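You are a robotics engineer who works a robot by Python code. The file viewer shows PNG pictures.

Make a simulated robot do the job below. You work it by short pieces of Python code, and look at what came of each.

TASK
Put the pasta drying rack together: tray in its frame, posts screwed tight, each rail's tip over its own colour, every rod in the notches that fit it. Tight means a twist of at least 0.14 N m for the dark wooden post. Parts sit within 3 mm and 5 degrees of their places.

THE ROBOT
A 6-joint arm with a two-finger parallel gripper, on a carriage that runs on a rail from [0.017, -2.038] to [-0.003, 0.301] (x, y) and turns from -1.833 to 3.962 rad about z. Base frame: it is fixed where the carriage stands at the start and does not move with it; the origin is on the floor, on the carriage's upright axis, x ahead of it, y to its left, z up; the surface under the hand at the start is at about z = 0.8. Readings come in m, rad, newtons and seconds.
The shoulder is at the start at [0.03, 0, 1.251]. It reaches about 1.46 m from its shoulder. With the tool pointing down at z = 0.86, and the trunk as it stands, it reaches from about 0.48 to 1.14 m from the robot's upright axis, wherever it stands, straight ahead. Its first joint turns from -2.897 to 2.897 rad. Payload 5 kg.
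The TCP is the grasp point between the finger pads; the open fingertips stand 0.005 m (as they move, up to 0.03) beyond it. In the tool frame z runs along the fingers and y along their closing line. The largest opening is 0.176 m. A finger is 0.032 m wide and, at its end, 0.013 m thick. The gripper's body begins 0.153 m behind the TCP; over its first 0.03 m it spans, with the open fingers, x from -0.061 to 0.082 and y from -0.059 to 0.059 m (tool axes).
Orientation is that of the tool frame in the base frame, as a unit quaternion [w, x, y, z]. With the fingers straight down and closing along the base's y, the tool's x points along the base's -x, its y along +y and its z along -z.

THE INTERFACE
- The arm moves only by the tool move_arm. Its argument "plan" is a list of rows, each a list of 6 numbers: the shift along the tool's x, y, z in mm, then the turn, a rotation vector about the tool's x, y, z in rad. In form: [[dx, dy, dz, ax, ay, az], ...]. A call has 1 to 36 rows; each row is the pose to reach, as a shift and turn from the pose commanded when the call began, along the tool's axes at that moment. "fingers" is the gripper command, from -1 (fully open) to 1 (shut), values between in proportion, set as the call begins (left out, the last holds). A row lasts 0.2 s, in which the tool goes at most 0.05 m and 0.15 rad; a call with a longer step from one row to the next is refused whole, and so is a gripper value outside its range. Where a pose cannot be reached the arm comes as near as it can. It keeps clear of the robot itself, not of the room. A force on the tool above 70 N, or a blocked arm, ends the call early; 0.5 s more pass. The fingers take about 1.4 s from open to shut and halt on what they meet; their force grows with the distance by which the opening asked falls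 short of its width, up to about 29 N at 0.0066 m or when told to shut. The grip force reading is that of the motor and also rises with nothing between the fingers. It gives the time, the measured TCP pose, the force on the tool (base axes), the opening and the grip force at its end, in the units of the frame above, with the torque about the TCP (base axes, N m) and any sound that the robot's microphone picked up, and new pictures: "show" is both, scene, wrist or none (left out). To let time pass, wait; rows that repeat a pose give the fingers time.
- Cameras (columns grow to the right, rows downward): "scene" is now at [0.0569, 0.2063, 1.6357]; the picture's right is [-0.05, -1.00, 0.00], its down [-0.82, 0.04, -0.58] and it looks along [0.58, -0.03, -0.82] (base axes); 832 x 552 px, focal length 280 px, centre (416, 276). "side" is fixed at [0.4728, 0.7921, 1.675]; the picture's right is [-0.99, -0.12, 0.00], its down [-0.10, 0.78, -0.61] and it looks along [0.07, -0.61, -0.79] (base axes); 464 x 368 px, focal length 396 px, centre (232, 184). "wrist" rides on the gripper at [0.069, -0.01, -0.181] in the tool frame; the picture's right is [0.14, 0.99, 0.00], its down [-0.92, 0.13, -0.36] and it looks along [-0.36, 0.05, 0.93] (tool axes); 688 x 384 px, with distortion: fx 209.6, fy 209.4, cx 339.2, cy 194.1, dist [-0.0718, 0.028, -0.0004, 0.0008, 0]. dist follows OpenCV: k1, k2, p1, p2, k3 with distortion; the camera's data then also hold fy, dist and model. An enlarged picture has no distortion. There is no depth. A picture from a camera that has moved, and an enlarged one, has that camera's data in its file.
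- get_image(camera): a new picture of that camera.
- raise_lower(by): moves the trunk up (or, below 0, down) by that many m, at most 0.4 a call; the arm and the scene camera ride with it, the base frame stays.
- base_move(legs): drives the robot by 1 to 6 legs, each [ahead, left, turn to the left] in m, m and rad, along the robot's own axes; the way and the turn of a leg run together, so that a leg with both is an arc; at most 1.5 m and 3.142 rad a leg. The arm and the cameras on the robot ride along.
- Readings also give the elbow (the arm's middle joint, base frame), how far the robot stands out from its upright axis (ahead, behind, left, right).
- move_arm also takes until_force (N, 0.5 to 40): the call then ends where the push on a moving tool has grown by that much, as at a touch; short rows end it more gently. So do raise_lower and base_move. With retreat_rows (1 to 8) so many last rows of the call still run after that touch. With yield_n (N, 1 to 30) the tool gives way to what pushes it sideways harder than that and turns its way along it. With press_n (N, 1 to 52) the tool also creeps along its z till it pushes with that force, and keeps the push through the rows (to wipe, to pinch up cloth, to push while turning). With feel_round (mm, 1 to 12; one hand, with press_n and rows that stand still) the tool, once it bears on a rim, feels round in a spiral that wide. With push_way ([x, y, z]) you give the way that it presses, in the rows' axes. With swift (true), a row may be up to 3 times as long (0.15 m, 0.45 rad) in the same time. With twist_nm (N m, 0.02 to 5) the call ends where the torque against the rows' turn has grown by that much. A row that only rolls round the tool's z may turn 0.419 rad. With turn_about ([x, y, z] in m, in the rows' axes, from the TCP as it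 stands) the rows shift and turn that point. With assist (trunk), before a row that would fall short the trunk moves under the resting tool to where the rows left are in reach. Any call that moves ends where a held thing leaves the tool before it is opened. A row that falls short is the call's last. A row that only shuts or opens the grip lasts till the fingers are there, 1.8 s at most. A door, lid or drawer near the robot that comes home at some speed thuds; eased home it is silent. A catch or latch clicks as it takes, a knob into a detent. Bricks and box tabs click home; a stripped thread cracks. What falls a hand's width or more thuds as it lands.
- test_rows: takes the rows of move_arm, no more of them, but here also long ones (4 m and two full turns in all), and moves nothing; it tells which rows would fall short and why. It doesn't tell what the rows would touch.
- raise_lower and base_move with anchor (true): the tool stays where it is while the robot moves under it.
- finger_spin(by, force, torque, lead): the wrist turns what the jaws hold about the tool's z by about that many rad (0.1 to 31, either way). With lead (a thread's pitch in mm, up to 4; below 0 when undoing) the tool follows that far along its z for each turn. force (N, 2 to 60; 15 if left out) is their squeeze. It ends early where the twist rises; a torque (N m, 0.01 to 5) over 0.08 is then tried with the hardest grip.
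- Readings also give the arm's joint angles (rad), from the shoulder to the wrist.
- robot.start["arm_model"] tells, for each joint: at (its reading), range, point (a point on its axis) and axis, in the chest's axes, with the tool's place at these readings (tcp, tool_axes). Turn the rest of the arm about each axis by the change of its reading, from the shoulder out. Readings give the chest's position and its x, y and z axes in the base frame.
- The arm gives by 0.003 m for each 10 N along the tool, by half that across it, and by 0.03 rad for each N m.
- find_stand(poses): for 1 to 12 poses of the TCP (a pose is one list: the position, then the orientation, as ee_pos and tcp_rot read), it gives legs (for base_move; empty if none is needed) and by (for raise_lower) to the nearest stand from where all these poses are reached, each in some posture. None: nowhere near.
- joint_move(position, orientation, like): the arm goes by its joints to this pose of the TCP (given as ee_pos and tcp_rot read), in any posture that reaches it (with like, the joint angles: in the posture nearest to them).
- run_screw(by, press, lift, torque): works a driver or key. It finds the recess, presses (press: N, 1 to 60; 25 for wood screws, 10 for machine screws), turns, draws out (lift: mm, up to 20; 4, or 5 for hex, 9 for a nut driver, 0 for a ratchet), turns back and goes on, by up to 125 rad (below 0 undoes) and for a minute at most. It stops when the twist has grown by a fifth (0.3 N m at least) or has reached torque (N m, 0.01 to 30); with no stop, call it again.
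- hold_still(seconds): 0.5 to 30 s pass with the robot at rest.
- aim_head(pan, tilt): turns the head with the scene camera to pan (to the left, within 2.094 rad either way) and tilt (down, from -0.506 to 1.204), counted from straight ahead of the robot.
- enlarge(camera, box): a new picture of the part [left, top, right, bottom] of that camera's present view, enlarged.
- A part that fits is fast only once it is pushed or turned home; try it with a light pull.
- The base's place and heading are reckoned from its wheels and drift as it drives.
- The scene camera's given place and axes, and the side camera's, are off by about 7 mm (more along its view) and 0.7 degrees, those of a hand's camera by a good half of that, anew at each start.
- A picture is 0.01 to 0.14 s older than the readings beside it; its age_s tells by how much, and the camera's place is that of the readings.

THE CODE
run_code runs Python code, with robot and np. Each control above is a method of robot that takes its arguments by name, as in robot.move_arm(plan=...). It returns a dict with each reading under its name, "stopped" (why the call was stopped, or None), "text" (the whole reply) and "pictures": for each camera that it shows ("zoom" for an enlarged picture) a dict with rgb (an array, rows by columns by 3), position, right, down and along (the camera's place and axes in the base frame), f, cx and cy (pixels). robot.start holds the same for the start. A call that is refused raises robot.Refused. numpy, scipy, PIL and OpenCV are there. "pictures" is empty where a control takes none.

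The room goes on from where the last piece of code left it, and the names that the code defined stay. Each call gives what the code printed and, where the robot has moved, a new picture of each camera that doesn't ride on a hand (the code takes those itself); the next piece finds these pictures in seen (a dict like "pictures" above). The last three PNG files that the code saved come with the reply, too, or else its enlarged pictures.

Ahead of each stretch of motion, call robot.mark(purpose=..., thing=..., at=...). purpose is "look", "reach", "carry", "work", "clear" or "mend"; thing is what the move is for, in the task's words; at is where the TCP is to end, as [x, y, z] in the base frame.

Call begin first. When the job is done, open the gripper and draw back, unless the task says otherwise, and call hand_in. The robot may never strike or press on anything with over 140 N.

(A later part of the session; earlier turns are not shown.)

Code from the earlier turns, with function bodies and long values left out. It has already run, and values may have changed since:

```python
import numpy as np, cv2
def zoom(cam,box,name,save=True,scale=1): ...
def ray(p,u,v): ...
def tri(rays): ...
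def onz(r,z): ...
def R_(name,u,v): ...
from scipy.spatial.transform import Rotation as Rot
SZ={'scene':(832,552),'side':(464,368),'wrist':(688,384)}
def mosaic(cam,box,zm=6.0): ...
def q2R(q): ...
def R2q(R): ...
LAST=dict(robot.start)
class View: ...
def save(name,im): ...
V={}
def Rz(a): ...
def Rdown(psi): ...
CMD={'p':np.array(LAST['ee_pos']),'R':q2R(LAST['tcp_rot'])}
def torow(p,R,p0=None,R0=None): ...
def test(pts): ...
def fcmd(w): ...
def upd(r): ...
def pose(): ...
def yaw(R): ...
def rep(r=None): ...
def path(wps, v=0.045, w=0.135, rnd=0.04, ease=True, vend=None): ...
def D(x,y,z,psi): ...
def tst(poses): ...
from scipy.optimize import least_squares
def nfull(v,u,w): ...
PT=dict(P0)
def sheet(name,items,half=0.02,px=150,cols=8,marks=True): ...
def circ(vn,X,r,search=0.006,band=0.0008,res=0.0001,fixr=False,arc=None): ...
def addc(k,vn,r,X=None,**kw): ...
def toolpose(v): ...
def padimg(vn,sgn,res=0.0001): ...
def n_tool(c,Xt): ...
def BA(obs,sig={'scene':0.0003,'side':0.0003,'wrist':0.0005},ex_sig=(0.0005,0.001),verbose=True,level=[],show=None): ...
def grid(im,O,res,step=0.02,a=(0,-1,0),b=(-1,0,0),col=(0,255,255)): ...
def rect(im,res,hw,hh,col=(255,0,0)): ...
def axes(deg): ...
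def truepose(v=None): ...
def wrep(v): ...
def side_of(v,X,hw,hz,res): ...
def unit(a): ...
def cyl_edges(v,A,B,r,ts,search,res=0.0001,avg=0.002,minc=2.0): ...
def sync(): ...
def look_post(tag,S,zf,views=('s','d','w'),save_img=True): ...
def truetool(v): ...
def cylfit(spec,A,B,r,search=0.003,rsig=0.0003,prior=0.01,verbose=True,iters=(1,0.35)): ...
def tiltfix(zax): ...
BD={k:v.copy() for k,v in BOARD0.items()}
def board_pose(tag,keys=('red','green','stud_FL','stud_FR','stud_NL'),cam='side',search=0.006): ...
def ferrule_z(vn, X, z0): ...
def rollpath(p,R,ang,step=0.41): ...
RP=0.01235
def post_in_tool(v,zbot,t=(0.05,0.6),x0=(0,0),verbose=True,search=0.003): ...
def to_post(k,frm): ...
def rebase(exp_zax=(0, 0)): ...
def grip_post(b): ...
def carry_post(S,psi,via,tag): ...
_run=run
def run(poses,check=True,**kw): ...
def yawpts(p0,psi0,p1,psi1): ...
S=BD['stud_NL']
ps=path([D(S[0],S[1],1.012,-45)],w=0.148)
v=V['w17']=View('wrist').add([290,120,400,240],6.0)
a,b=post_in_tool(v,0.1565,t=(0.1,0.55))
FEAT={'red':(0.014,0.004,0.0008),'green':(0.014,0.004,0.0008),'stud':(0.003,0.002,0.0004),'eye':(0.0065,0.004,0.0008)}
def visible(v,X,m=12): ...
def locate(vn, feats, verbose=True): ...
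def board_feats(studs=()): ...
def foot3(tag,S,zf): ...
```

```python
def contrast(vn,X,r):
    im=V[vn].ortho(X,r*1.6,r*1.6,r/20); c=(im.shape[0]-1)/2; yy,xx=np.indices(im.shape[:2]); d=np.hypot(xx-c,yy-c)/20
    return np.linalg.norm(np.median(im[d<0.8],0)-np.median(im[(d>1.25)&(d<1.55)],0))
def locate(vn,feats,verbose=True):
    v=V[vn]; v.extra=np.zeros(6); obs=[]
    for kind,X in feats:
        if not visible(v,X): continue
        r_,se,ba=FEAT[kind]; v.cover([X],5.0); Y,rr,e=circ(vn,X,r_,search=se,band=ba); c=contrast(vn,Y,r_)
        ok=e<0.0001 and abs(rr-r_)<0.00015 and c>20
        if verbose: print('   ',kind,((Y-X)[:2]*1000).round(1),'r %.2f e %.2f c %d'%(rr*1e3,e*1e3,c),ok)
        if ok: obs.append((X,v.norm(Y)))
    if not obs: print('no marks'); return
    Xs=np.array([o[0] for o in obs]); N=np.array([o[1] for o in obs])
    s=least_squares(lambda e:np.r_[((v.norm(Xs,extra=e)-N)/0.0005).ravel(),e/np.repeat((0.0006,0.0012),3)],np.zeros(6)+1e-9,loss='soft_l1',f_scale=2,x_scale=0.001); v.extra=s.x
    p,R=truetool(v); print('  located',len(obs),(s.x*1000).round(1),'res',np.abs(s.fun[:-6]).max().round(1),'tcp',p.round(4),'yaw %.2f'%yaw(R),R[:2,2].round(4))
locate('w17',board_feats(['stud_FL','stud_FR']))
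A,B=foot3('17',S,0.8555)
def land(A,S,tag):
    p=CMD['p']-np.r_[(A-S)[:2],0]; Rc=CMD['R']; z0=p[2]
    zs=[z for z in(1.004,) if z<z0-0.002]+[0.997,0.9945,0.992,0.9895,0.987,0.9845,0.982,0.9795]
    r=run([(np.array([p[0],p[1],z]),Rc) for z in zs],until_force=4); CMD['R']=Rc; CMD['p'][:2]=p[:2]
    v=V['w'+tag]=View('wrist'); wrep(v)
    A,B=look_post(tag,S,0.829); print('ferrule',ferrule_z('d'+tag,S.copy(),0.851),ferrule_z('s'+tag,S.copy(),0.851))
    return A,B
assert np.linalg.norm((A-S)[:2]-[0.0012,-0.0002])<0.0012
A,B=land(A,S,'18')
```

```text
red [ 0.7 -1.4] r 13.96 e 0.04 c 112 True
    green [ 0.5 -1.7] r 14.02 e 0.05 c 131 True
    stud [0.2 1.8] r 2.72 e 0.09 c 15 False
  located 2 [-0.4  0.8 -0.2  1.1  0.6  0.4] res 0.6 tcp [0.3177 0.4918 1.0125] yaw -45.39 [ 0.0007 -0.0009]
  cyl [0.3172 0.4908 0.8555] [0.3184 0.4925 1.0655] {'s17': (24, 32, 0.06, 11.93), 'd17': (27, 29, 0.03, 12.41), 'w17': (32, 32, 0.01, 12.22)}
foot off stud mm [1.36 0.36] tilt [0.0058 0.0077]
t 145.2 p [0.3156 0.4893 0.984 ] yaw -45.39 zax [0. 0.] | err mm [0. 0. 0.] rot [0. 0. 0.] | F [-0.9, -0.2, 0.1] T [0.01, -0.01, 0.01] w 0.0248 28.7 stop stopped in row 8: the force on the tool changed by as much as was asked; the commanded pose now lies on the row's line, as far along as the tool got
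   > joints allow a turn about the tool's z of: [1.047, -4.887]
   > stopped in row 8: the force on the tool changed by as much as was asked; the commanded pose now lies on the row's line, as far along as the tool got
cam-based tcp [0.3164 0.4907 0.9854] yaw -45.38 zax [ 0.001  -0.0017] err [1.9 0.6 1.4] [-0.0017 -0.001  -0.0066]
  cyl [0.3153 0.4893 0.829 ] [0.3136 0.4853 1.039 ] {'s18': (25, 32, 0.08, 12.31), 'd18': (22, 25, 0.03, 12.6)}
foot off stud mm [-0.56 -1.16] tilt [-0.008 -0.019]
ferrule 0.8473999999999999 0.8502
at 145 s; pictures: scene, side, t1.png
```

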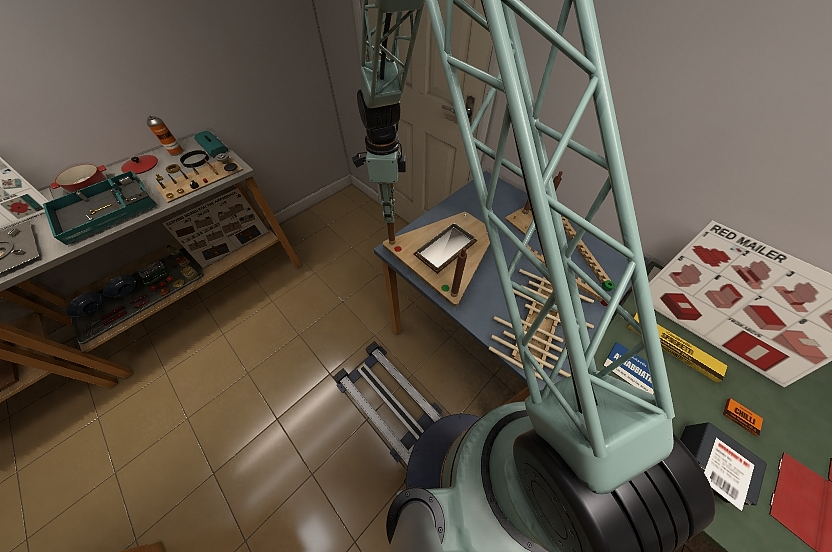

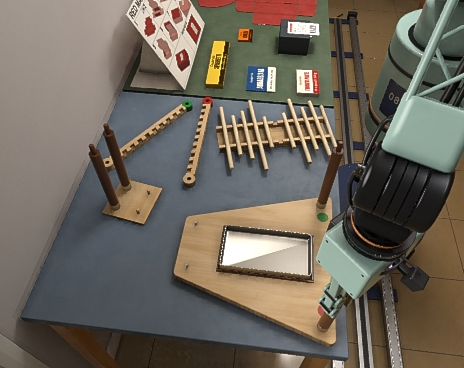

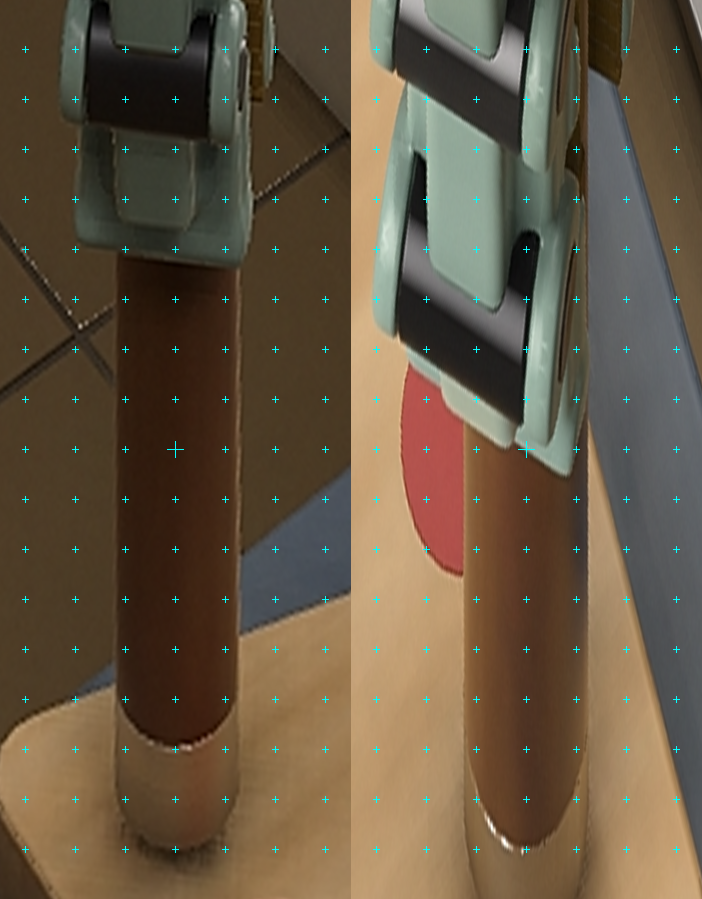

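```python
def q6(): return LAST['joint angles'][6]
def fwd(ang,twist=0.1,**kw):
    p,R=CMD['p'].copy(),CMD['R']; n=int(np.ceil(ang/0.41))
    ps=[(p-[0,0,0.00125*ang*(i+1)/n/(2*np.pi)],R@Rot.from_rotvec([0,0,ang*(i+1)/n]).as_matrix()) for i in range(n)]
    q0=q6(); r=run(ps,twist_nm=twist,**kw)
    if r['stopped']: CMD['p']=p-[0,0,0.00125*(q6()-q0)/(2*np.pi)]; CMD['R']=R@Rot.from_rotvec([0,0,q6()-q0]).as_matrix()
    return q6()-q0,r['stopped']
def regrip(qto=-2.8,fw=0.0225):
    run([(CMD['p'],CMD['R'])],fw=0.034)
    run(rollpath(CMD['p'],CMD['R'],qto-q6()))
    run([(CMD['p'],CMD['R'])],fw=fw)
robot.mark(purpose='work',thing='post',at=[float(S[0]),float(S[1]),0.980])
CMD['p'][2]=0.9845
tot,st=fwd(2.85-q6()); print(tot,st)
if not st:
    regrip(); a_,st=fwd(2.85-q6()); tot+=a_; print(tot,st)
board_pose('19',keys=('red','green','stud_FL','stud_FR')); V['b19'].cover([BD['stud_NL']]); print('ferrule',ferrule_z('b19',BD['stud_NL'].copy(),0.848))
save('t1',grid(side_of(V['b19'],BD['stud_NL']+[0,0,0.0],0.04,0.05,0.0002)[0],None,0.0002,0.01))
```

```text
t 146.2 p [0.3157 0.4893 0.9839] yaw -94.94 zax [-0.0015 -0.0014] | err mm [ 1.2 -0.8 -0.4] rot [-0.0014  0.0015 -0.0027] | F [0.2, -1.0, -2.7] T [0.01, 0.02, 0.02] w 0.0248 28.4 stop None
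   > joints allow a turn about the tool's z of: [0.175, -5.76]
0.8659999999999999 None
t 146.7 p [0.3157 0.4894 0.984 ] yaw -94.94 zax [-0.0015 -0.0014] | err mm [ 1.2 -0.7 -0.3] rot [-0.0014  0.0015 -0.0027] | F [0.2, 0.3, -0.3] T [0.02, 0.02, 0.0] w 0.034 0.0 stop None
   > mean force: [-0.08, 0.06, -1.05]
   > joints allow a turn about the tool's z of: [0.175, -5.76]
Traceback (most recent call last):
  File "code41", line 17, in <module>
    regrip(); a_,st=fwd(2.85-q6()); tot+=a_; print(tot,st)
    ~~~~~~^^
  File "code41", line 11, in regrip
    run(rollpath(CMD['p'],CMD['R'],qto-q6()))
    ~~~^^^^^^^^^^^^^^^^^^^^^^^^^^^^^^^^^^^^^^
  File "code38", line 6, in run
    if 'every row is in reach' not in t: raise RuntimeError(t)
                                         ^^^^^^^^^^^^^^^^^^^^^
RuntimeError: would fall short: row 8, 9, 10, 11, 12, 13, 14 (row 8: joint 6 at its end (1 is at the shoulder); short by 0.001 m and 2.862 rad; another posture of the arm reaches the last pose; with assist the robot looks for a place from which the rows are in reach)
at 147 s; pictures: scene, side
```

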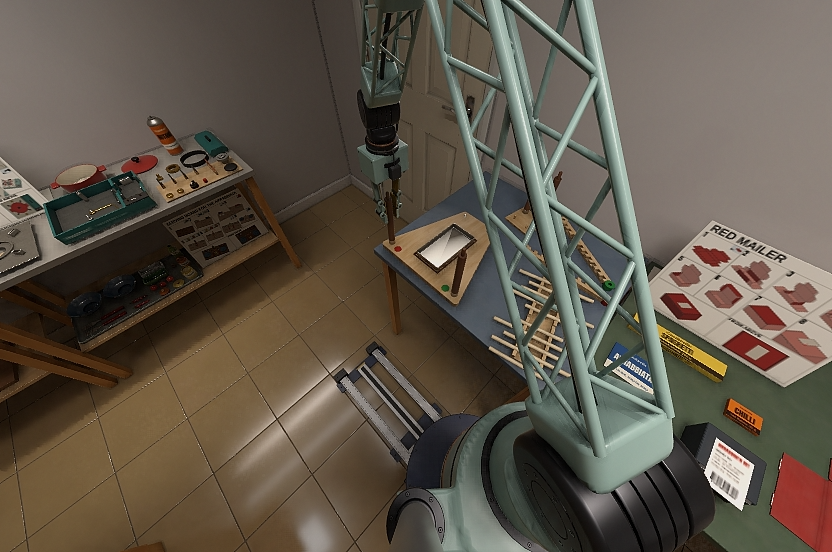

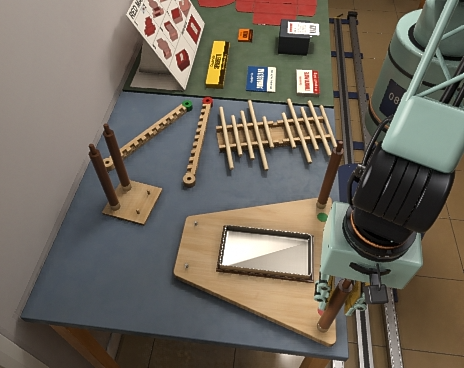

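```python
def mkrows(poses):
    rows=[]; prev=np.zeros(3)
    for p,R in poses:
        r=np.array(torow(p,R)); a=np.linalg.norm(r[3:])
        if a>1e-6:
            c=[r[3:]/a*(a+k*2*np.pi) for k in(-1,0,1)]; r[3:]=min(c,key=lambda x:np.linalg.norm(x-prev))
        prev=r[3:].copy(); rows.append([float(x) for x in r])
    return rows
def tst(poses): return robot.test_rows(plan=mkrows(poses[:36]))['text']
def run(poses,fw=None,f=None,check=True,quiet=False,**kw):
    assert len(poses)<=36,len(poses)
    if check and len(poses)>1:
        t=tst(poses)
        if 'every row is in reach' not in t: raise RuntimeError(t)
    a=dict(plan=mkrows(poses),**kw)
    if fw is not None: a['fingers']=fcmd(fw)
    if f is not None: a['fingers']=f
    out=robot.move_arm(**a); upd(out)
    if out['stopped'] or 'press_n' in kw or 'yield_n' in kw: CMD['p'],CMD['R']=pose()
    else: CMD['p'],CMD['R']=np.array(poses[-1][0],float),poses[-1][1]
    rep(out); return out
def rep(r=None):
    p,R=pose()
    print('t',LAST['time'],'p',p.round(4),'yaw %.2f'%yaw(R),'zax',R[:2,2].round(4),'err',((p-CMD['p'])*1000).round(1),'F',LAST['force'],'T',LAST['ft_torque'],'w',LAST['gripper_width'],LAST['gripper_force'],'q6',q6())
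    if r is not None:
        for l in r['text'].split('\n'):
            if l.split(':')[0] not in('time','ee_pos','tcp_rot','force','ft_torque','gripper_width','gripper_force','joint angles','elbow','trunk travel left (down, up)','robot x, y, heading','stands out','chest position','chest axes','head pan, tilt',"joints allow a turn about the tool's z of"): print('   >',l)
run(rollpath(CMD['p'],CMD['R'],-2.8-q6()))
run([(CMD['p'],CMD['R'])],fw=0.0225)
a_,st=fwd(2.85-q6()); tot+=a_; print(tot,st)
board_pose('19',keys=('red','green','stud_FL','stud_FR')); V['b19'].cover([BD['stud_NL']]); print('ferrule',ferrule_z('b19',BD['stud_NL'].copy(),0.848))
save('t1',grid(side_of(V['b19'],BD['stud_NL']+[0,0,0.0],0.04,0.05,0.0002)[0],None,0.0002,0.01))
```

```text
t 150.8 p [0.3156 0.4893 0.9837] yaw -131.07 zax [0.0018 0.0008] err [ 1.1 -0.8 -0.6] F [-0.3, 1.2, 0.4] T [-0.02, 0.03, -0.01] w 0.034 0.0 q6 -2.803
t 151.6 p [0.3157 0.4893 0.9836] yaw -131.59 zax [-0.0008  0.0018] err [ 1.2 -0.8 -0.7] F [-1.1, 0.6, 0.5] T [0.01, 0.03, -0.04] w 0.0248 8.5 q6 -2.796
   > mean force: [0.18, -0.21, 0.19]
t 155.9 p [0.3162 0.4905 0.9819] yaw -94.94 zax [ 0.0069 -0.0045] err [ 1.7  0.4 -1.3] F [-0.2, -0.7, 0.0] T [0.0, 0.01, -0.03] w 0.0248 8.7 q6 2.861
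6.523 None
board turned -0.60 deg {'green': [-0.0, -0.01], 'stud_FL': [0.02, 0.06], 'stud_FR': [-0.01, -0.05]}
  red [0.3123 0.4546 0.824 ] [0.3 2.5]
  green [0.3116 0.2106 0.824 ] [-2.3  2.5]
  stud_FL [0.6281 0.39   0.8357] [-0.4 -0.8]
  stud_FR [0.6278 0.2733 0.8357] [-1.6 -0.8]
  stud_NL [0.3164 0.4912 0.8358] [0.6 2.5]
  stud_NR [0.3155 0.1739 0.8357] [-2.7  2.5]
ferrule 0.8484999999999999
at 156 s; pictures: scene, side, t1.png
```

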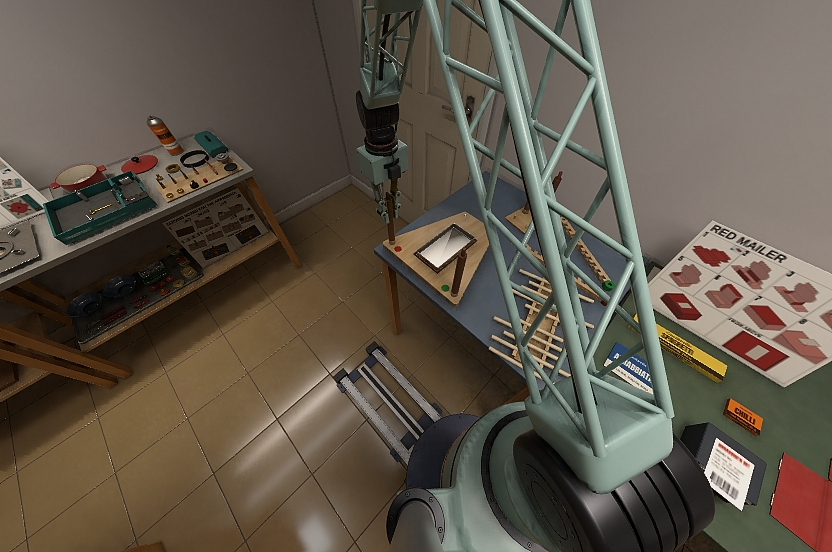

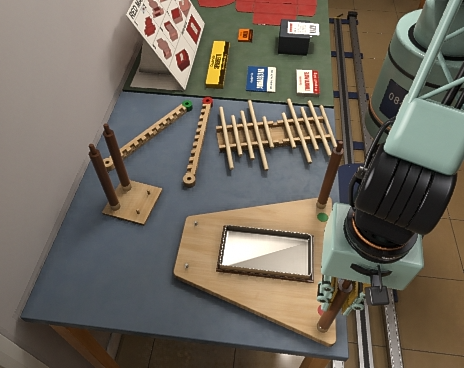

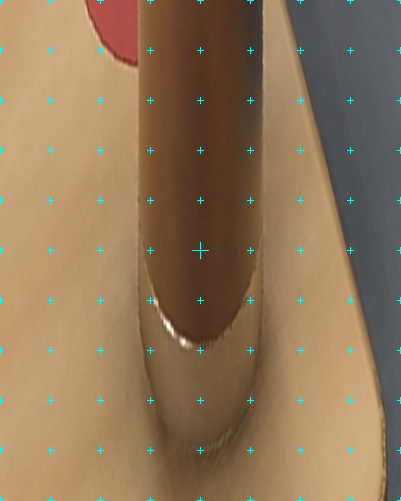

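```python
def run_down(tot,goal=20.0):
    st=None
    while tot<goal-0.5 and not st:
        ang=min(5.65,goal-tot); last=goal-tot<=5.65
        q_end=2.85 if not last else max(-2.8+ang,0.1)
        regrip(q_end-ang); a_,st=fwd(ang); tot+=a_; print('turned',round(tot,2),st)
    return tot,st
def finish(by=12):
    r=robot.finger_spin(by=by,force=15,torque=0.2,lead=1.25); upd(r); rep(r); return r
tot,st=run_down(tot,20.7)
r=finish()
board_pose('20',keys=('red','green','stud_FL','stud_FR')); V['b20'].cover([BD['stud_NL']]); print('ferrule',ferrule_z('b20',BD['stud_NL'].copy(),0.845))
V['s20']=View('scene').cover([BD['stud_NL']]); print(ferrule_z('s20',BD['stud_NL'].copy(),0.845))
save('t1',np.hstack([grid(side_of(V[k],BD['stud_NL']+[0,0,0.0],0.04,0.05,0.0002)[0],None,0.0002,0.01) for k in('b20','s20')]))
```

```text
t 157.2 p [0.3163 0.4907 0.9824] yaw -94.78 zax [ 0.0069 -0.0045] err [ 1.8  0.6 -0.8] F [-0.9, 0.7, -0.1] T [-0.01, 0.0, 0.0] w 0.0338 0.2 q6 2.861
   > mean force: [0.11, -0.06, -0.4]
t 161.3 p [0.3152 0.4893 0.9833] yaw -130.10 zax [0.0036 0.0017] err [ 0.7 -0.8  0.1] F [0.4, -1.3, 0.7] T [-0.03, -0.04, -0.01] w 0.0338 0.0 q6 -2.82
t 161.8 p [0.3153 0.4892 0.9828] yaw -130.46 zax [0.0018 0.0008] err [ 0.8 -0.9 -0.4] F [0.3, -1.0, 0.0] T [0.01, 0.0, 0.04] w 0.0248 5.5 q6 -2.813
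   > mean force: [0.07, -0.11, 0.24]
t 165.8 p [0.3165 0.4918 0.9818] yaw -94.62 zax [ 0.004  -0.0072] err [ 2.   1.7 -0.3] F [-0.7, 0.0, 0.5] T [0.06, 0.01, -0.02] w 0.0248 8.1 q6 2.85
turned 12.19 None
t 166.4 p [0.3165 0.4918 0.9818] yaw -94.13 zax [ 0.0026 -0.0058] err [ 2.   1.7 -0.3] F [0.0, -0.5, -0.5] T [0.03, 0.02, -0.02] w 0.0334 0.0 q6 2.841
   > mean force: [0.02, 0.05, 0.08]
t 170.5 p [0.3144 0.49   0.984 ] yaw -130.71 zax [ 0.0045 -0.0001] err [-0.1 -0.1  1.9] F [0.4, -0.1, 0.3] T [-0.02, 0.01, 0.0] w 0.0334 0.1 q6 -2.806
t 171.1 p [0.3154 0.49   0.9814] yaw -131.23 zax [0.0063 0.0007] err [ 0.9 -0.1 -0.7] F [0.6, -0.4, 0.9] T [-0.03, -0.03, 0.03] w 0.025 6.1 q6 -2.796
   > mean force: [0.2, -0.27, 0.14]
t 175.1 p [0.316  0.4905 0.9803] yaw -94.94 zax [ 0.007  -0.0017] err [ 1.5  0.4 -0.7] F [0.7, 0.2, -0.3] T [0.05, 0.02, 0.0] w 0.025 8.0 q6 2.861
turned 17.84 None
t 175.8 p [0.316  0.4905 0.9803] yaw -94.94 zax [ 0.007  -0.0017] err [ 1.5  0.4 -0.7] F [0.8, 0.3, -0.2] T [-0.01, -0.01, 0.03] w 0.0335 0.1 q6 2.861
   > mean force: [0.23, -0.18, -0.05]
t 179.9 p [0.316  0.4904 0.9804] yaw -132.56 zax [0.0063 0.0006] err [ 1.5  0.3 -0.6] F [-0.4, 0.5, -0.5] T [-0.02, 0.0, 0.02] w 0.0335 0.0 q6 -2.768
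t 180.4 p [0.316  0.4904 0.9804] yaw -132.97 zax [0.0108 0.0003] err [ 1.5  0.3 -0.6] F [-0.3, 0.8, 0.5] T [0.0, 0.01, 0.01] w 0.0246 6.4 q6 -2.759
   > mean force: [0.09, 0.02, -0.29]
t 182.7 p [0.3163 0.4905 0.9798] yaw 63.18 zax [ 0.001  -0.0017] err [ 1.8  0.4 -0.6] F [-0.3, 0.8, 0.3] T [-0.02, -0.03, -0.01] w 0.0246 8.0 q6 0.086
turned 20.69 None
t 205.4 p [0.3164 0.4901 0.9782] yaw 49.18 zax [0.0073 0.0033] err [ 1.9 -0.  -2.2] F [-0.7, 0.2, 0.4] T [-0.02, 0.0, -0.01] w 0.038 0.0 q6 0.34
   > mean force: [-0.18, -0.04, 0.26]
   > fingers rolled: 4.311
   > strokes: 4
   > stopped: the twist at the wrist rose to the torque asked for
board turned -0.60 deg {'red': [-0.07, -0.06], 'green': [-0.03, 0.06], 'stud_FL': [0.08, 0.03], 'stud_FR': [0.03, -0.03]}
  red [0.3122 0.4545 0.824 ] [0.2 2.5]
  green [0.3115 0.2105 0.824 ] [-2.3  2.5]
  stud_FL [0.628  0.39   0.8357] [-0.4 -0.8]
  stud_FR [0.6278 0.2733 0.8357] [-1.6 -0.8]
  stud_NL [0.3163 0.4912 0.8358] [0.6 2.5]
  stud_NR [0.3154 0.1739 0.8357] [-2.7  2.5]
ferrule 0.8446
0.8441
at 205 s; pictures: scene, side, t1.png
```

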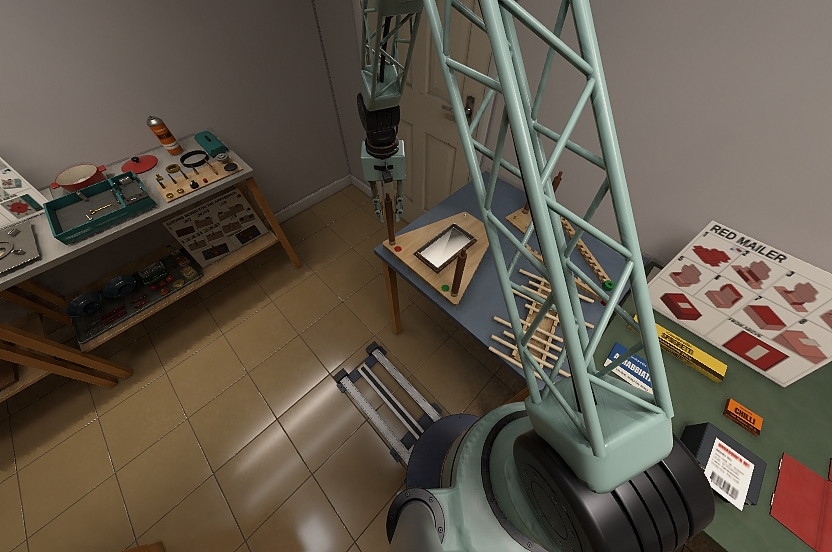

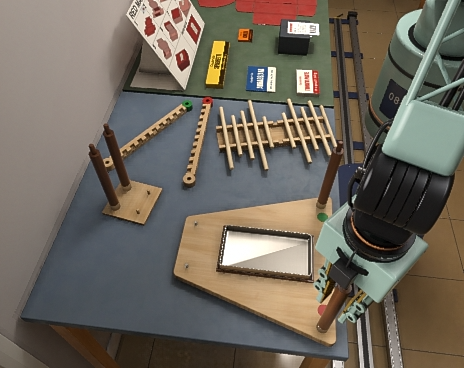

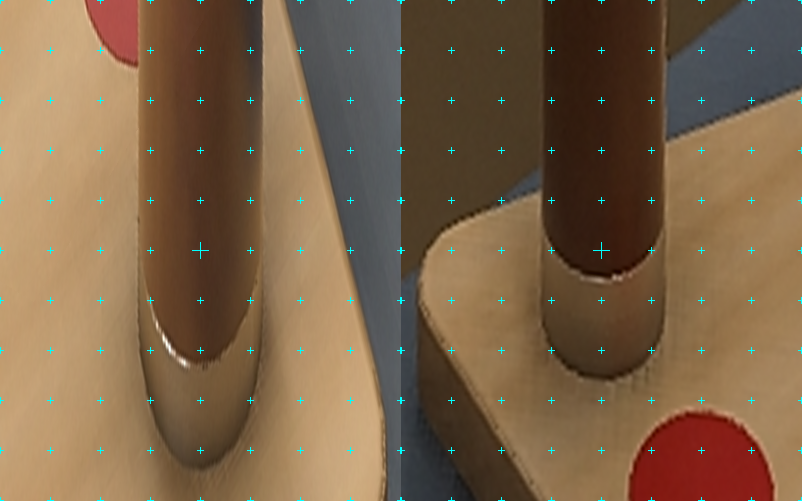

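```python
def resync(zax=(0,0)):
    p,R=sync(); CMD['p']=p; CMD['R']=Rot.from_rotvec([zax[1],-zax[0],0]).as_matrix()@Rdown(np.radians(yaw(R))); print('cmd',p.round(4),CMD['R'][:2,2].round(4))
resync((0.003,-0.001))
v,a,b=to_post('pFR',BD['stud_NL'])
save('w',cv2.resize(v.full['rgb'],None,fx=2,fy=2,interpolation=cv2.INTER_CUBIC))
```

```text
cmd [0.3166 0.4908 0.9789] [ 0.003 -0.001]
21 every row is in reach
t 210.0 p [0.8377 0.1701 1.0367] yaw 34.91 zax [0.0038 0.0012] err [-1.5 -1.9  1.7] F [0.1, 0.1, -0.5] T [0.03, 0.02, 0.02] w 0.0458 0.1 q6 -0.147
cam-based tcp [0.8382 0.1712 1.0359] yaw 35.00 zax [0.0027 0.0012] err [-1.  -0.8  0.9] [ 0.0012 -0.0027  0.    ]
  post in tool: foot [ -2.6   0.3 226.5] shoulder [-0.   0.4 16.5]
at 210 s; pictures: scene, side, w.png
```

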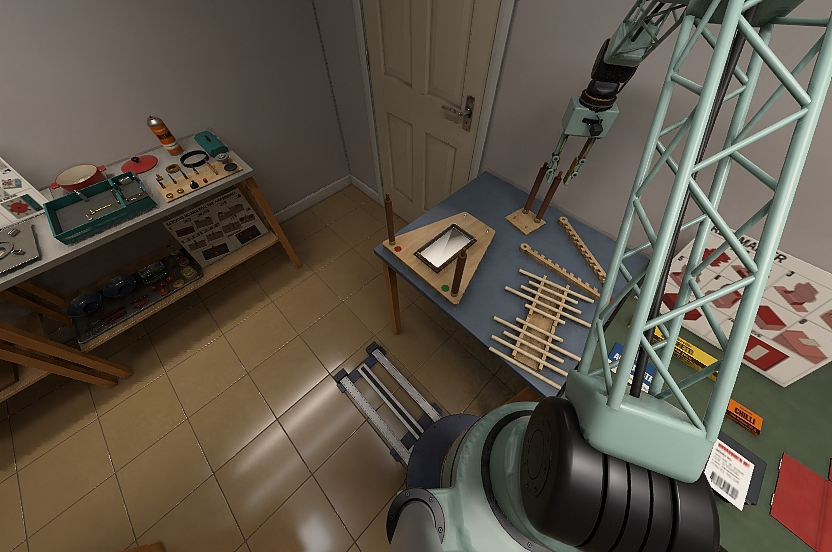

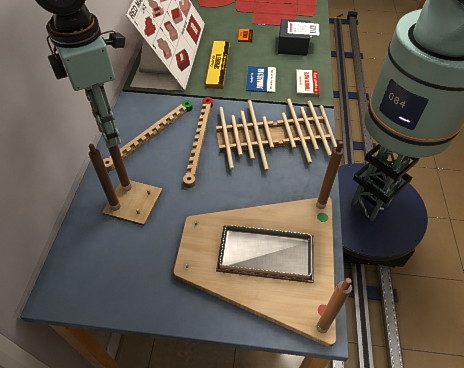

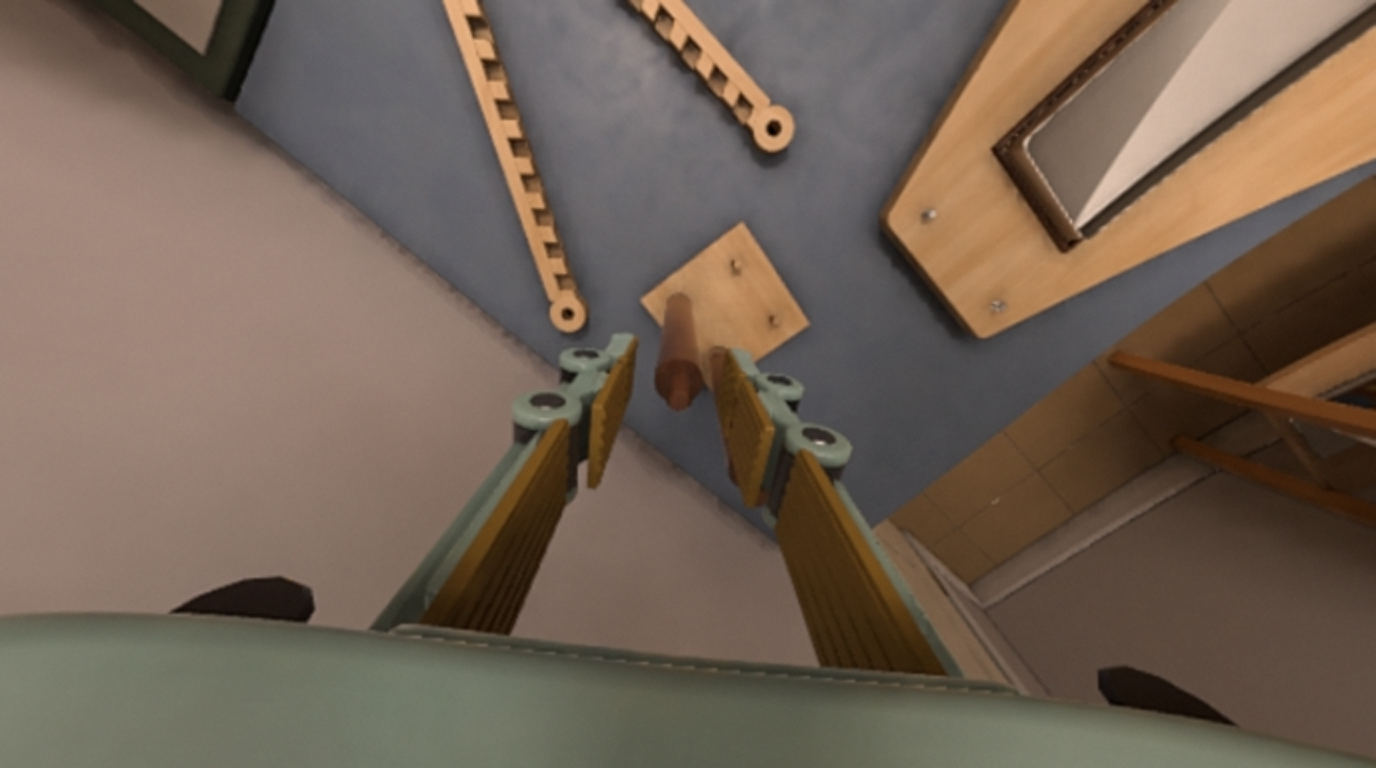

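```python
V['w21']=v; v.add([205,0,410,175],6.0); locate('w21',[('eye',PT['gTail']),('eye',PT['rTail']),('stud',BD['stud_FL']),('stud',BD['stud_FR'])])
def carry_post(S,psi,via,tag,studs=()):
    robot.mark(purpose='carry',thing='post',at=[float(S[0]),float(S[1]),0.985])
    p=CMD['p'].copy()
    up=[D(p[0],p[1],z,35) for z in(0.971,0.983,1.000)]
    for w_ in(0.3,0.148):
        keep=dict(CMD); CMD['p'],CMD['R']=up[-1]
        ps=up+path([D(p[0],p[1],1.022,35),D(via[0],via[1],1.026,40)]+yawpts([via[0],via[1],1.026],40,[S[0],S[1],1.022],psi)+[D(S[0],S[1],0.999,psi)],w=w_,rnd=0.012); CMD.update(keep)
        try: run(ps); print('rows',len(ps),w_); break
        except robot.Refused as e: print('refused',e)
    look_post(tag,S,0.8425); v=V['w'+tag]=View('wrist').add([290,120,400,240],6.0); wrep(v); locate('w'+tag,board_feats(studs)+[('eye',PT[k]) for k in('rTail','gTail','rEye','gEye')])
    return foot3(tag,S,0.8425)
a,b=grip_post(b)
assert 0.022<LAST['gripper_width']<0.027
S=BD['stud_FR']
A,B=carry_post(S,200,(0.775,0.195),'22',['stud_FL'])
```

```text
eye [-0.3  0.4] r 6.49 e 0.03 c 200 True
    eye [ 0.  -0.1] r 6.50 e 0.02 c 269 True
    stud [-0.1 -0.7] r 2.96 e 0.05 c 36 True
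    stud [ 0.1 -0.6] r 2.94 e 0.03 c 81 True
  located 4 [ 0.1 -0.1  0.7  0.3  0.1 -1.2] res 0.7 tcp [0.8384 0.171  1.0366] yaw 34.93 [0.0026 0.0015]
t 211.3 p [0.8374 0.1719 0.9662] yaw 34.91 zax [0.0057 0.0018] err [-1.6 -0.4  1.2] F [0.3, -0.3, 0.2] T [-0.02, -0.05, 0.01] w 0.0458 0.1 q6 -0.145
t 212.3 p [0.8374 0.1718 0.9658] yaw 34.91 zax [0.0057 0.0018] err [-1.6 -0.5  0.8] F [0.3, -0.2, 0.2] T [0.04, 0.0, 0.02] w 0.0247 28.7 q6 -0.147
   > mean force: [-0.29, 0.18, 0.02]
cam-based tcp [0.8385 0.1722 0.967 ] yaw 34.93 zax [0.0052 0.0034] err [-0.5 -0.1  2. ] [ 0.0034 -0.0052 -0.0012]
  post in tool: foot [ -2.1   0.5 156.5] shoulder [  4.7  -1.7 -53.5]
refused row 7 steps farther than a row can; nothing moved
t 218.4 p [0.6259 0.2722 0.9991] yaw -160.08 zax [0.0002 0.0102] err [-1.9 -1.1  0.1] F [-0.8, -0.1, -0.6] T [0.0, 0.03, 0.0] w 0.0247 28.6 q6 -2.8
rows 27 0.148
  cyl [0.6295 0.2767 0.8425] [0.633  0.2647 1.0525] {'s22': (6, 13, 0.37, 12.6), 'd22': (5, 8, 0.16, 12.57)}
foot off stud mm [1.76 3.43] tilt [ 0.0167 -0.0573]
cam-based tcp [0.6278 0.2732 0.9992] yaw -160.30 zax [0.003  0.0029] err [-0.  -0.1  0.2] [ 0.0029 -0.003  -0.0052]
    red [ 0.3 -0.1] r 14.02 e 0.06 c 132 True
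    green [0.2 0.2] r 14.00 e 0.07 c 140 True
    stud [-0.  -0.1] r 2.96 e 0.02 c 76 True
    eye [-0.2  0.3] r 6.49 e 0.03 c 221 True
    eye [-0.8  0.4] r 6.48 e 0.03 c 167 True
    eye [-0.5  1.2] r 6.43 e 0.04 c 175 True
    eye [-0.6  1.1] r 6.44 e 0.04 c 124 True
  located 7 [ 0.1  0.1  0.6 -0.4 -0.4  0.4] res 0.4 tcp [0.6279 0.2733 0.9998] yaw -160.28 [0.0034 0.0024]
  cyl [0.6285 0.2715 0.8425] [0.6337 0.2751 1.0525] {'s22': (5, 13, 0.73, 12.57), 'd22': (3, 5, 0.01, 12.5), 'w22': (8, 9, 0.16, 13.39)}
foot off stud mm [ 0.75 -1.79] tilt [0.0248 0.0173]
at 219 s; pictures: scene, side, t1.png
```

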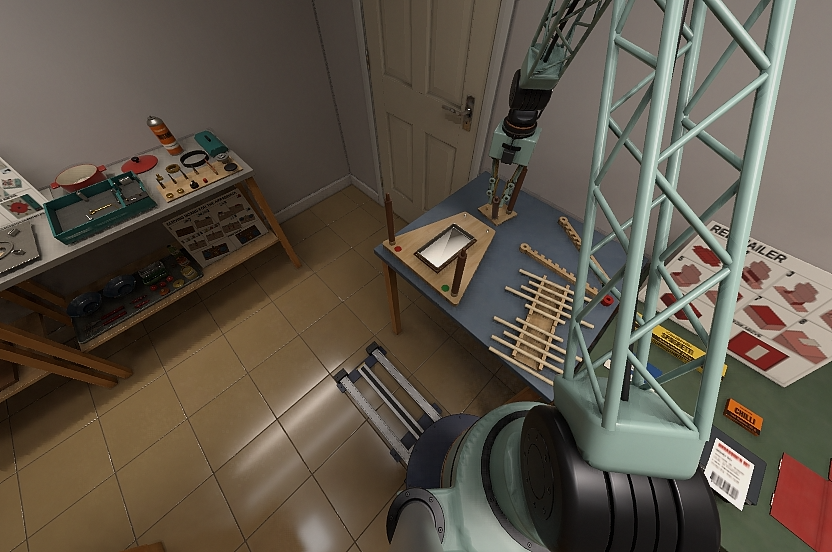

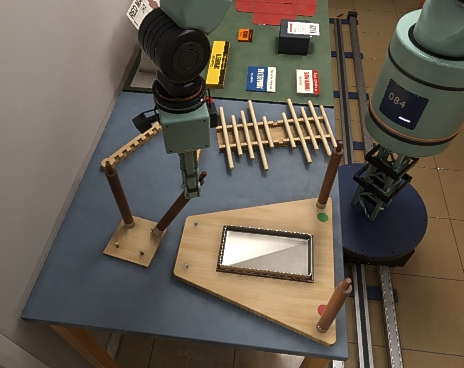

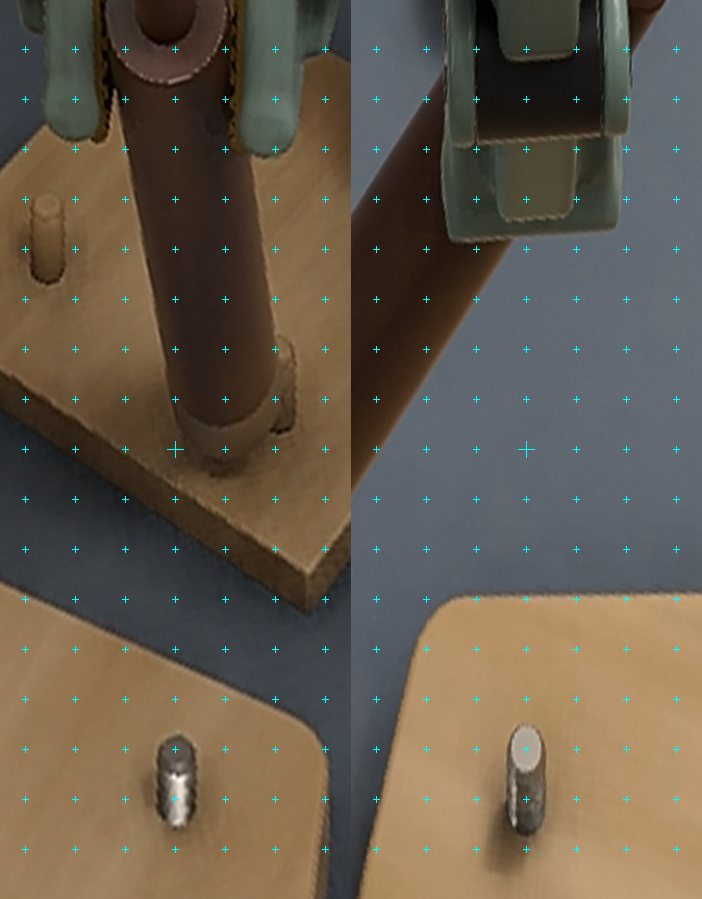

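```python
V['s23']=View('scene').add([455,130,560,240]); V['d23']=View('side').add([85,140,230,280],5.0); V['w23']=View('wrist').add([150,0,560,300],4.0); V['w23'].extra=V['w22'].extra.copy()
def viewimg(v,box,W=1200):
    p=v.full; u=np.linspace(box[0],box[2],W); w=np.arange(box[1],box[3],(box[2]-box[0])/(W-1))
    n=np.stack(np.meshgrid((u-p['cx'])/p['f'],(w-p['cy'])/p['f']),-1); return v.samp(n)
save('t1',viewimg(V['s23'],[455,130,560,240],900)); save('t2',viewimg(V['d23'],[85,140,230,280],950)); save('t3',viewimg(V['w23'],[130,-10,560,300],1200))
```

```text
at 219 s; pictures: t1.png, t2.png, t3.png
```

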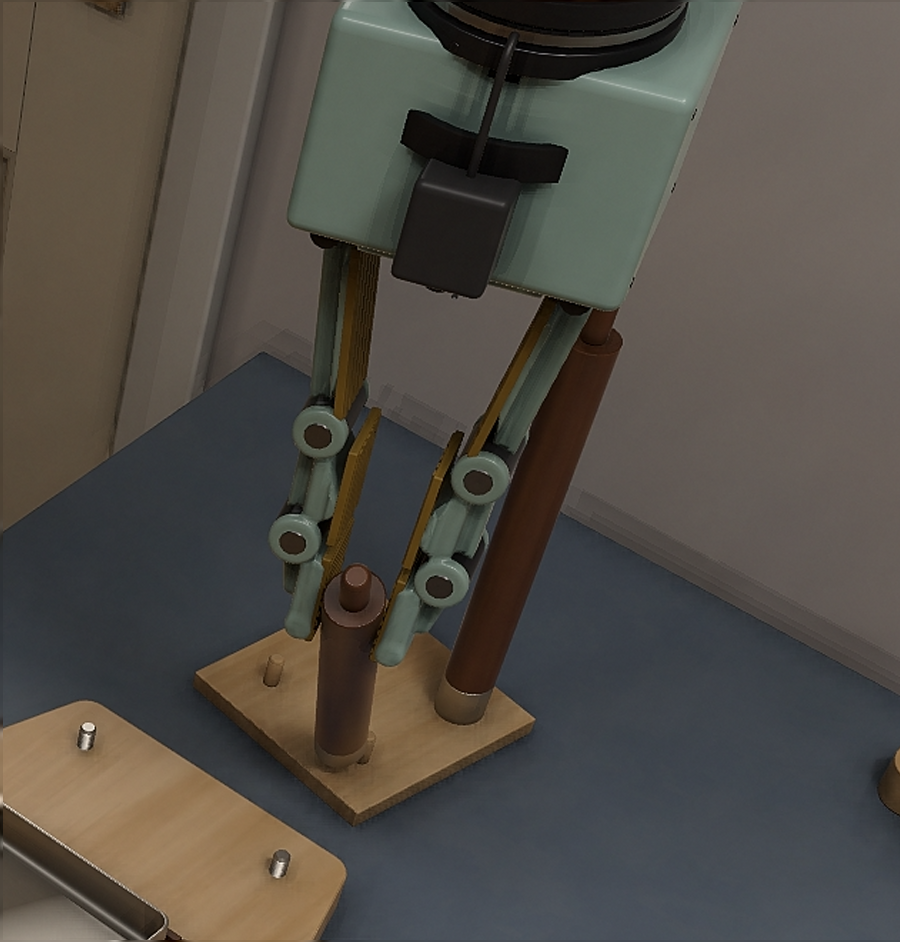

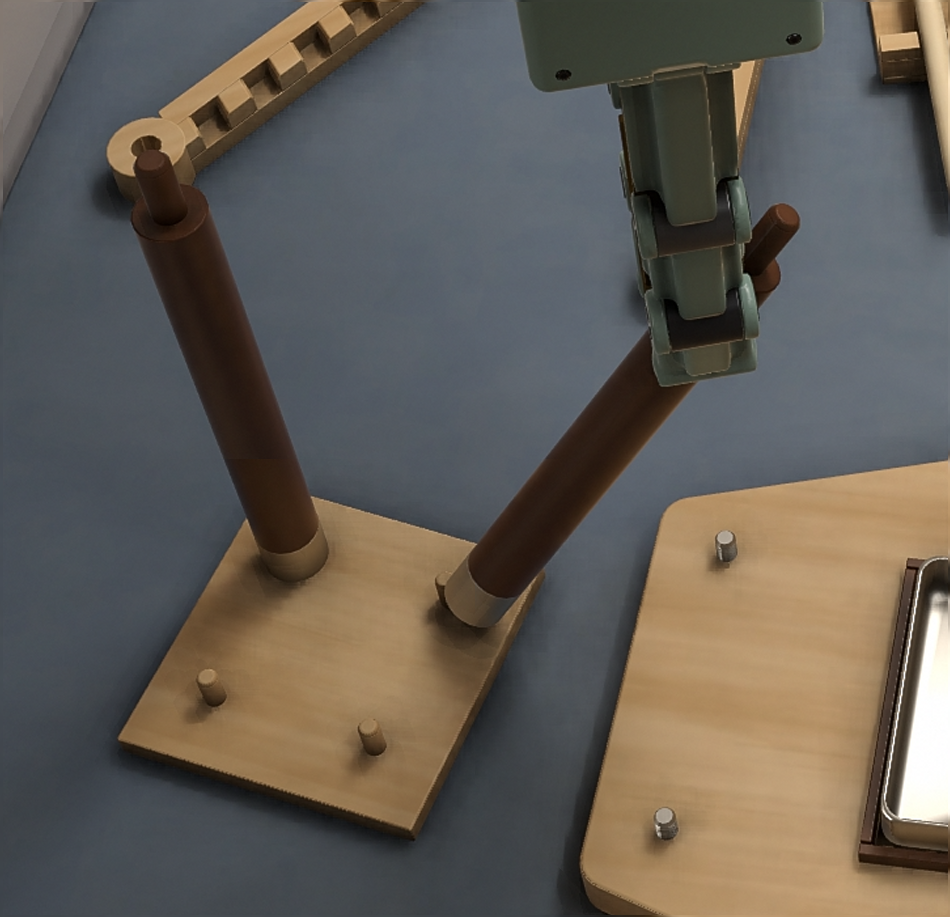

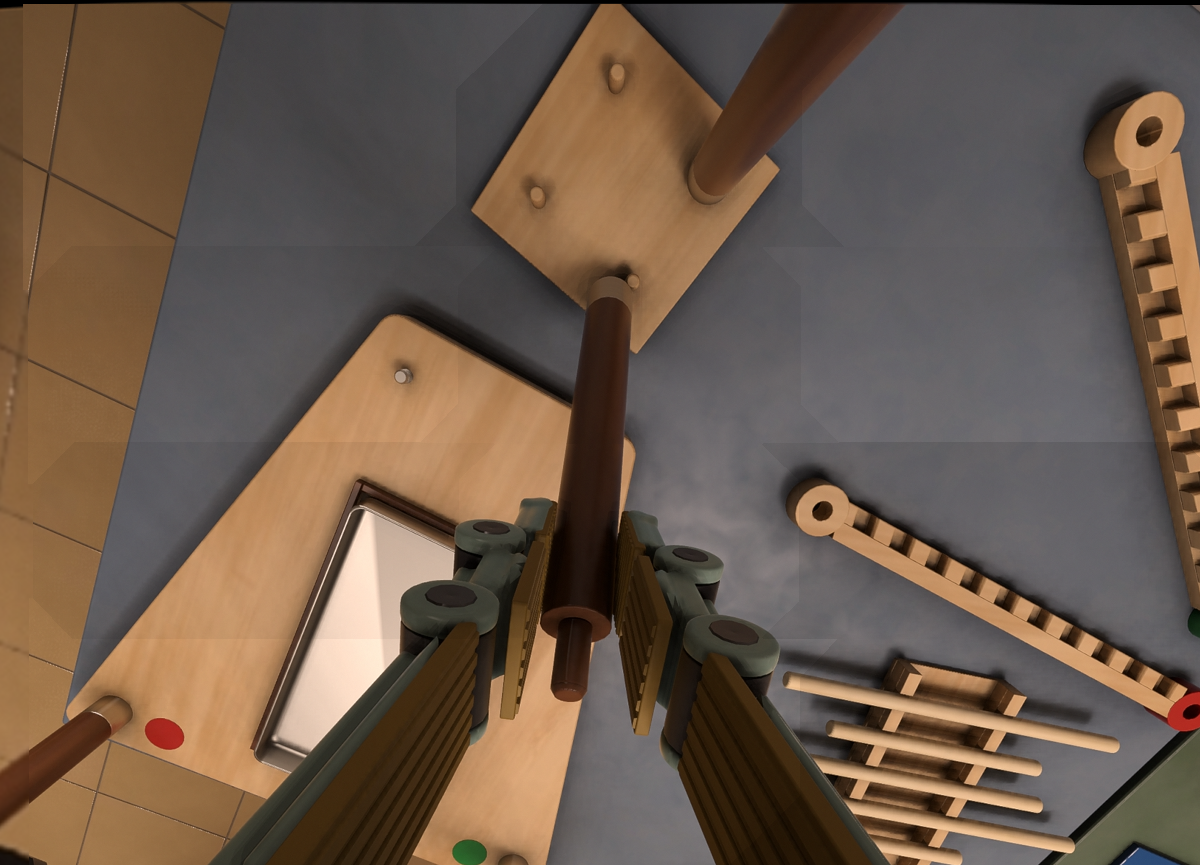

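```python
def nbox(v,box,W,u,w):
    s=(box[2]-box[0])/(W-1); p=v.full; return np.array([(box[0]+u*s-p['cx'])/p['f'],(box[1]+w*s-p['cy'])/p['f']])
bs=lambda u,w:V['s23'].ray(nbox(V['s23'],[455,130,560,240],900,u,w))
bd=lambda u,w:V['d23'].ray(nbox(V['d23'],[85,140,230,280],950,u,w))
bw=lambda u,w:V['w23'].ray(nbox(V['w23'],[130,-10,560,300],1200,u,w))
top,e=tri([bs(357,575),bd(783,216),bw(568,692)]); print('pin top',top.round(4),np.round(e,4))
foot,e=tri([bs(340,750),bd(472,602),bw(611,290)]); print('foot',foot.round(4),np.round(e,4))
ax=unit(top-foot); A,B,_=cylfit({'s23':(0.1,0.6,14),'d23':(0.1,0.6,14),'w23':(0.1,0.6,14)},top-ax*0.236,top-ax*0.026,RP,search=0.004)
p,R=truetool(V['w22']); ax=unit(B-A); print('tool',p.round(4),'axis in tool',(R.T@-ax).round(4),'deg',np.degrees(np.arctan2((R.T@-ax)[0],(R.T@-ax)[2])))
print('foot in tool',(R.T@(A-p)).round(4),'shoulder',(R.T@(B-p)).round(4),'lowest rim z',A[2]-0.0122*np.hypot(*ax[:2]))
HA,HB=R.T@(A-p),R.T@(B-p)
for nm,rs in dict(pegFL=[bd(209,677),bw(617,71)],pegNL=[bs(274,659),bd(370,726),bw(537,193)],pegNR=[bw(634,282),bs(369,737)],post=[bd(151,160)]).items():
    if len(rs)>1: X,e=tri(rs); print(nm,X.round(4),np.round(e,4))
    else: print(nm,onz(rs[0],1.044).round(4))
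print('corners',[onz(bd(*c),0.8085).round(4) for c in((118,738),(413,832),(545,574),(314,496))])
```

```text
pin top [0.5974 0.2626 1.02  ] [0.0001 0.0002 0.0002]
foot [0.722  0.305  0.8178] [0.0009 0.0017 0.0021]
  cyl [0.7196 0.3052 0.8226] [0.6106 0.2672 0.9981] {'s23': (28, 28, 0.07, 12.34), 'd23': (28, 28, 0.03, 12.15), 'w23': (26, 28, 0.02, 12.32)}
tool [0.6279 0.2733 0.9998] axis in tool [0.5462 0.0057 0.8377] deg 33.10459358858207
foot in tool [0.0963 0.0011 0.1776] shoulder [-0.0184 -0.0001  0.0017] lowest rim z 0.8159438929013955
pegFL [0.809  0.3508 0.8243] [0.0006 0.0006]
pegNL [0.7443 0.3632 0.8237] [0.0009 0.0005 0.0009]
pegNR [0.7323 0.2973 0.8236] [0. 0.]
post [0.7967 0.285  1.044 ]
corners [array([0.8404, 0.3719, 0.8085]), array([0.722 , 0.3951, 0.8085]), array([0.6989, 0.2821, 0.8085]), array([0.7979, 0.2584, 0.8085])]
at 219 s; pictures: none, as the robot has not moved
```

```python
robot.mark(purpose='mend',thing='post',at=[0.622,0.273,1.055])
r=run(path([D(0.622,0.273,1.055,200)],v=0.008))
def held_post(tag,HA,HB,search=0.006,t=(0.1,0.6),feats=None):
    v=V['w'+tag]=View('wrist'); p,R=toolpose(v); A0,B0=p+R@HA,p+R@HB
    v.cover([A0,B0],5.0,m=15); V['s'+tag]=View('scene').cover([A0,B0],m=10); V['d'+tag]=View('side').cover([A0,B0],m=10)
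    if feats: locate('w'+tag,feats,verbose=False)
    p,R=truetool(v)
    A,B,_=cylfit({k+tag:(t[0],t[1],14) for k in'sdw'},A0,B0,RP,search=search)
    ims=[]
    for k in'sdw':
        o,_=V[k+tag].pose(); ax=unit(B-A); a=unit(np.cross(ax,o-A)); ims.append(grid(V[k+tag].plane((A+B)/2,a,-ax,0.04,0.145,0.0003),None,0.0003,0.015))
    save('t1',np.hstack(ims))
    print('foot',A.round(4),'axis',unit(B-A).round(4),'| in tool',(R.T@(A-p)).round(4),(R.T@(B-p)).round(4)); return A,B,R.T@(A-p),R.T@(B-p)
A,B,HA2,HB2=held_post('24',HA,HB,feats=board_feats(['stud_FL']))
```

```text
t 221.5 p [0.6213 0.2721 1.055 ] yaw -160.19 zax [0.0039 0.0007] err [-0.7 -0.9  0. ] F [0.3, -0.4, -0.3] T [-0.01, 0.01, 0.0] w 0.0247 28.8 q6 -2.779
  located 3 [ 0.2  0.8  0.   1.1 -0.3 -1.1] res 0.6 tcp [0.6213 0.2729 1.0566] yaw -160.31 [0.0046 0.0032]
  cyl [0.7129 0.3048 0.8798] [0.6037 0.2666 1.0551] {'s24': (22, 28, 0.12, 12.33), 'd24': (28, 28, 0.02, 12.22), 'w24': (27, 28, 0.06, 12.35)}
foot [0.7129 0.3048 0.8798] axis [-0.52   -0.1817  0.8346] | in tool [0.096  0.001  0.1774] [-0.0187 -0.0001  0.0015]
at 221 s; pictures: scene, side, t1.png
```

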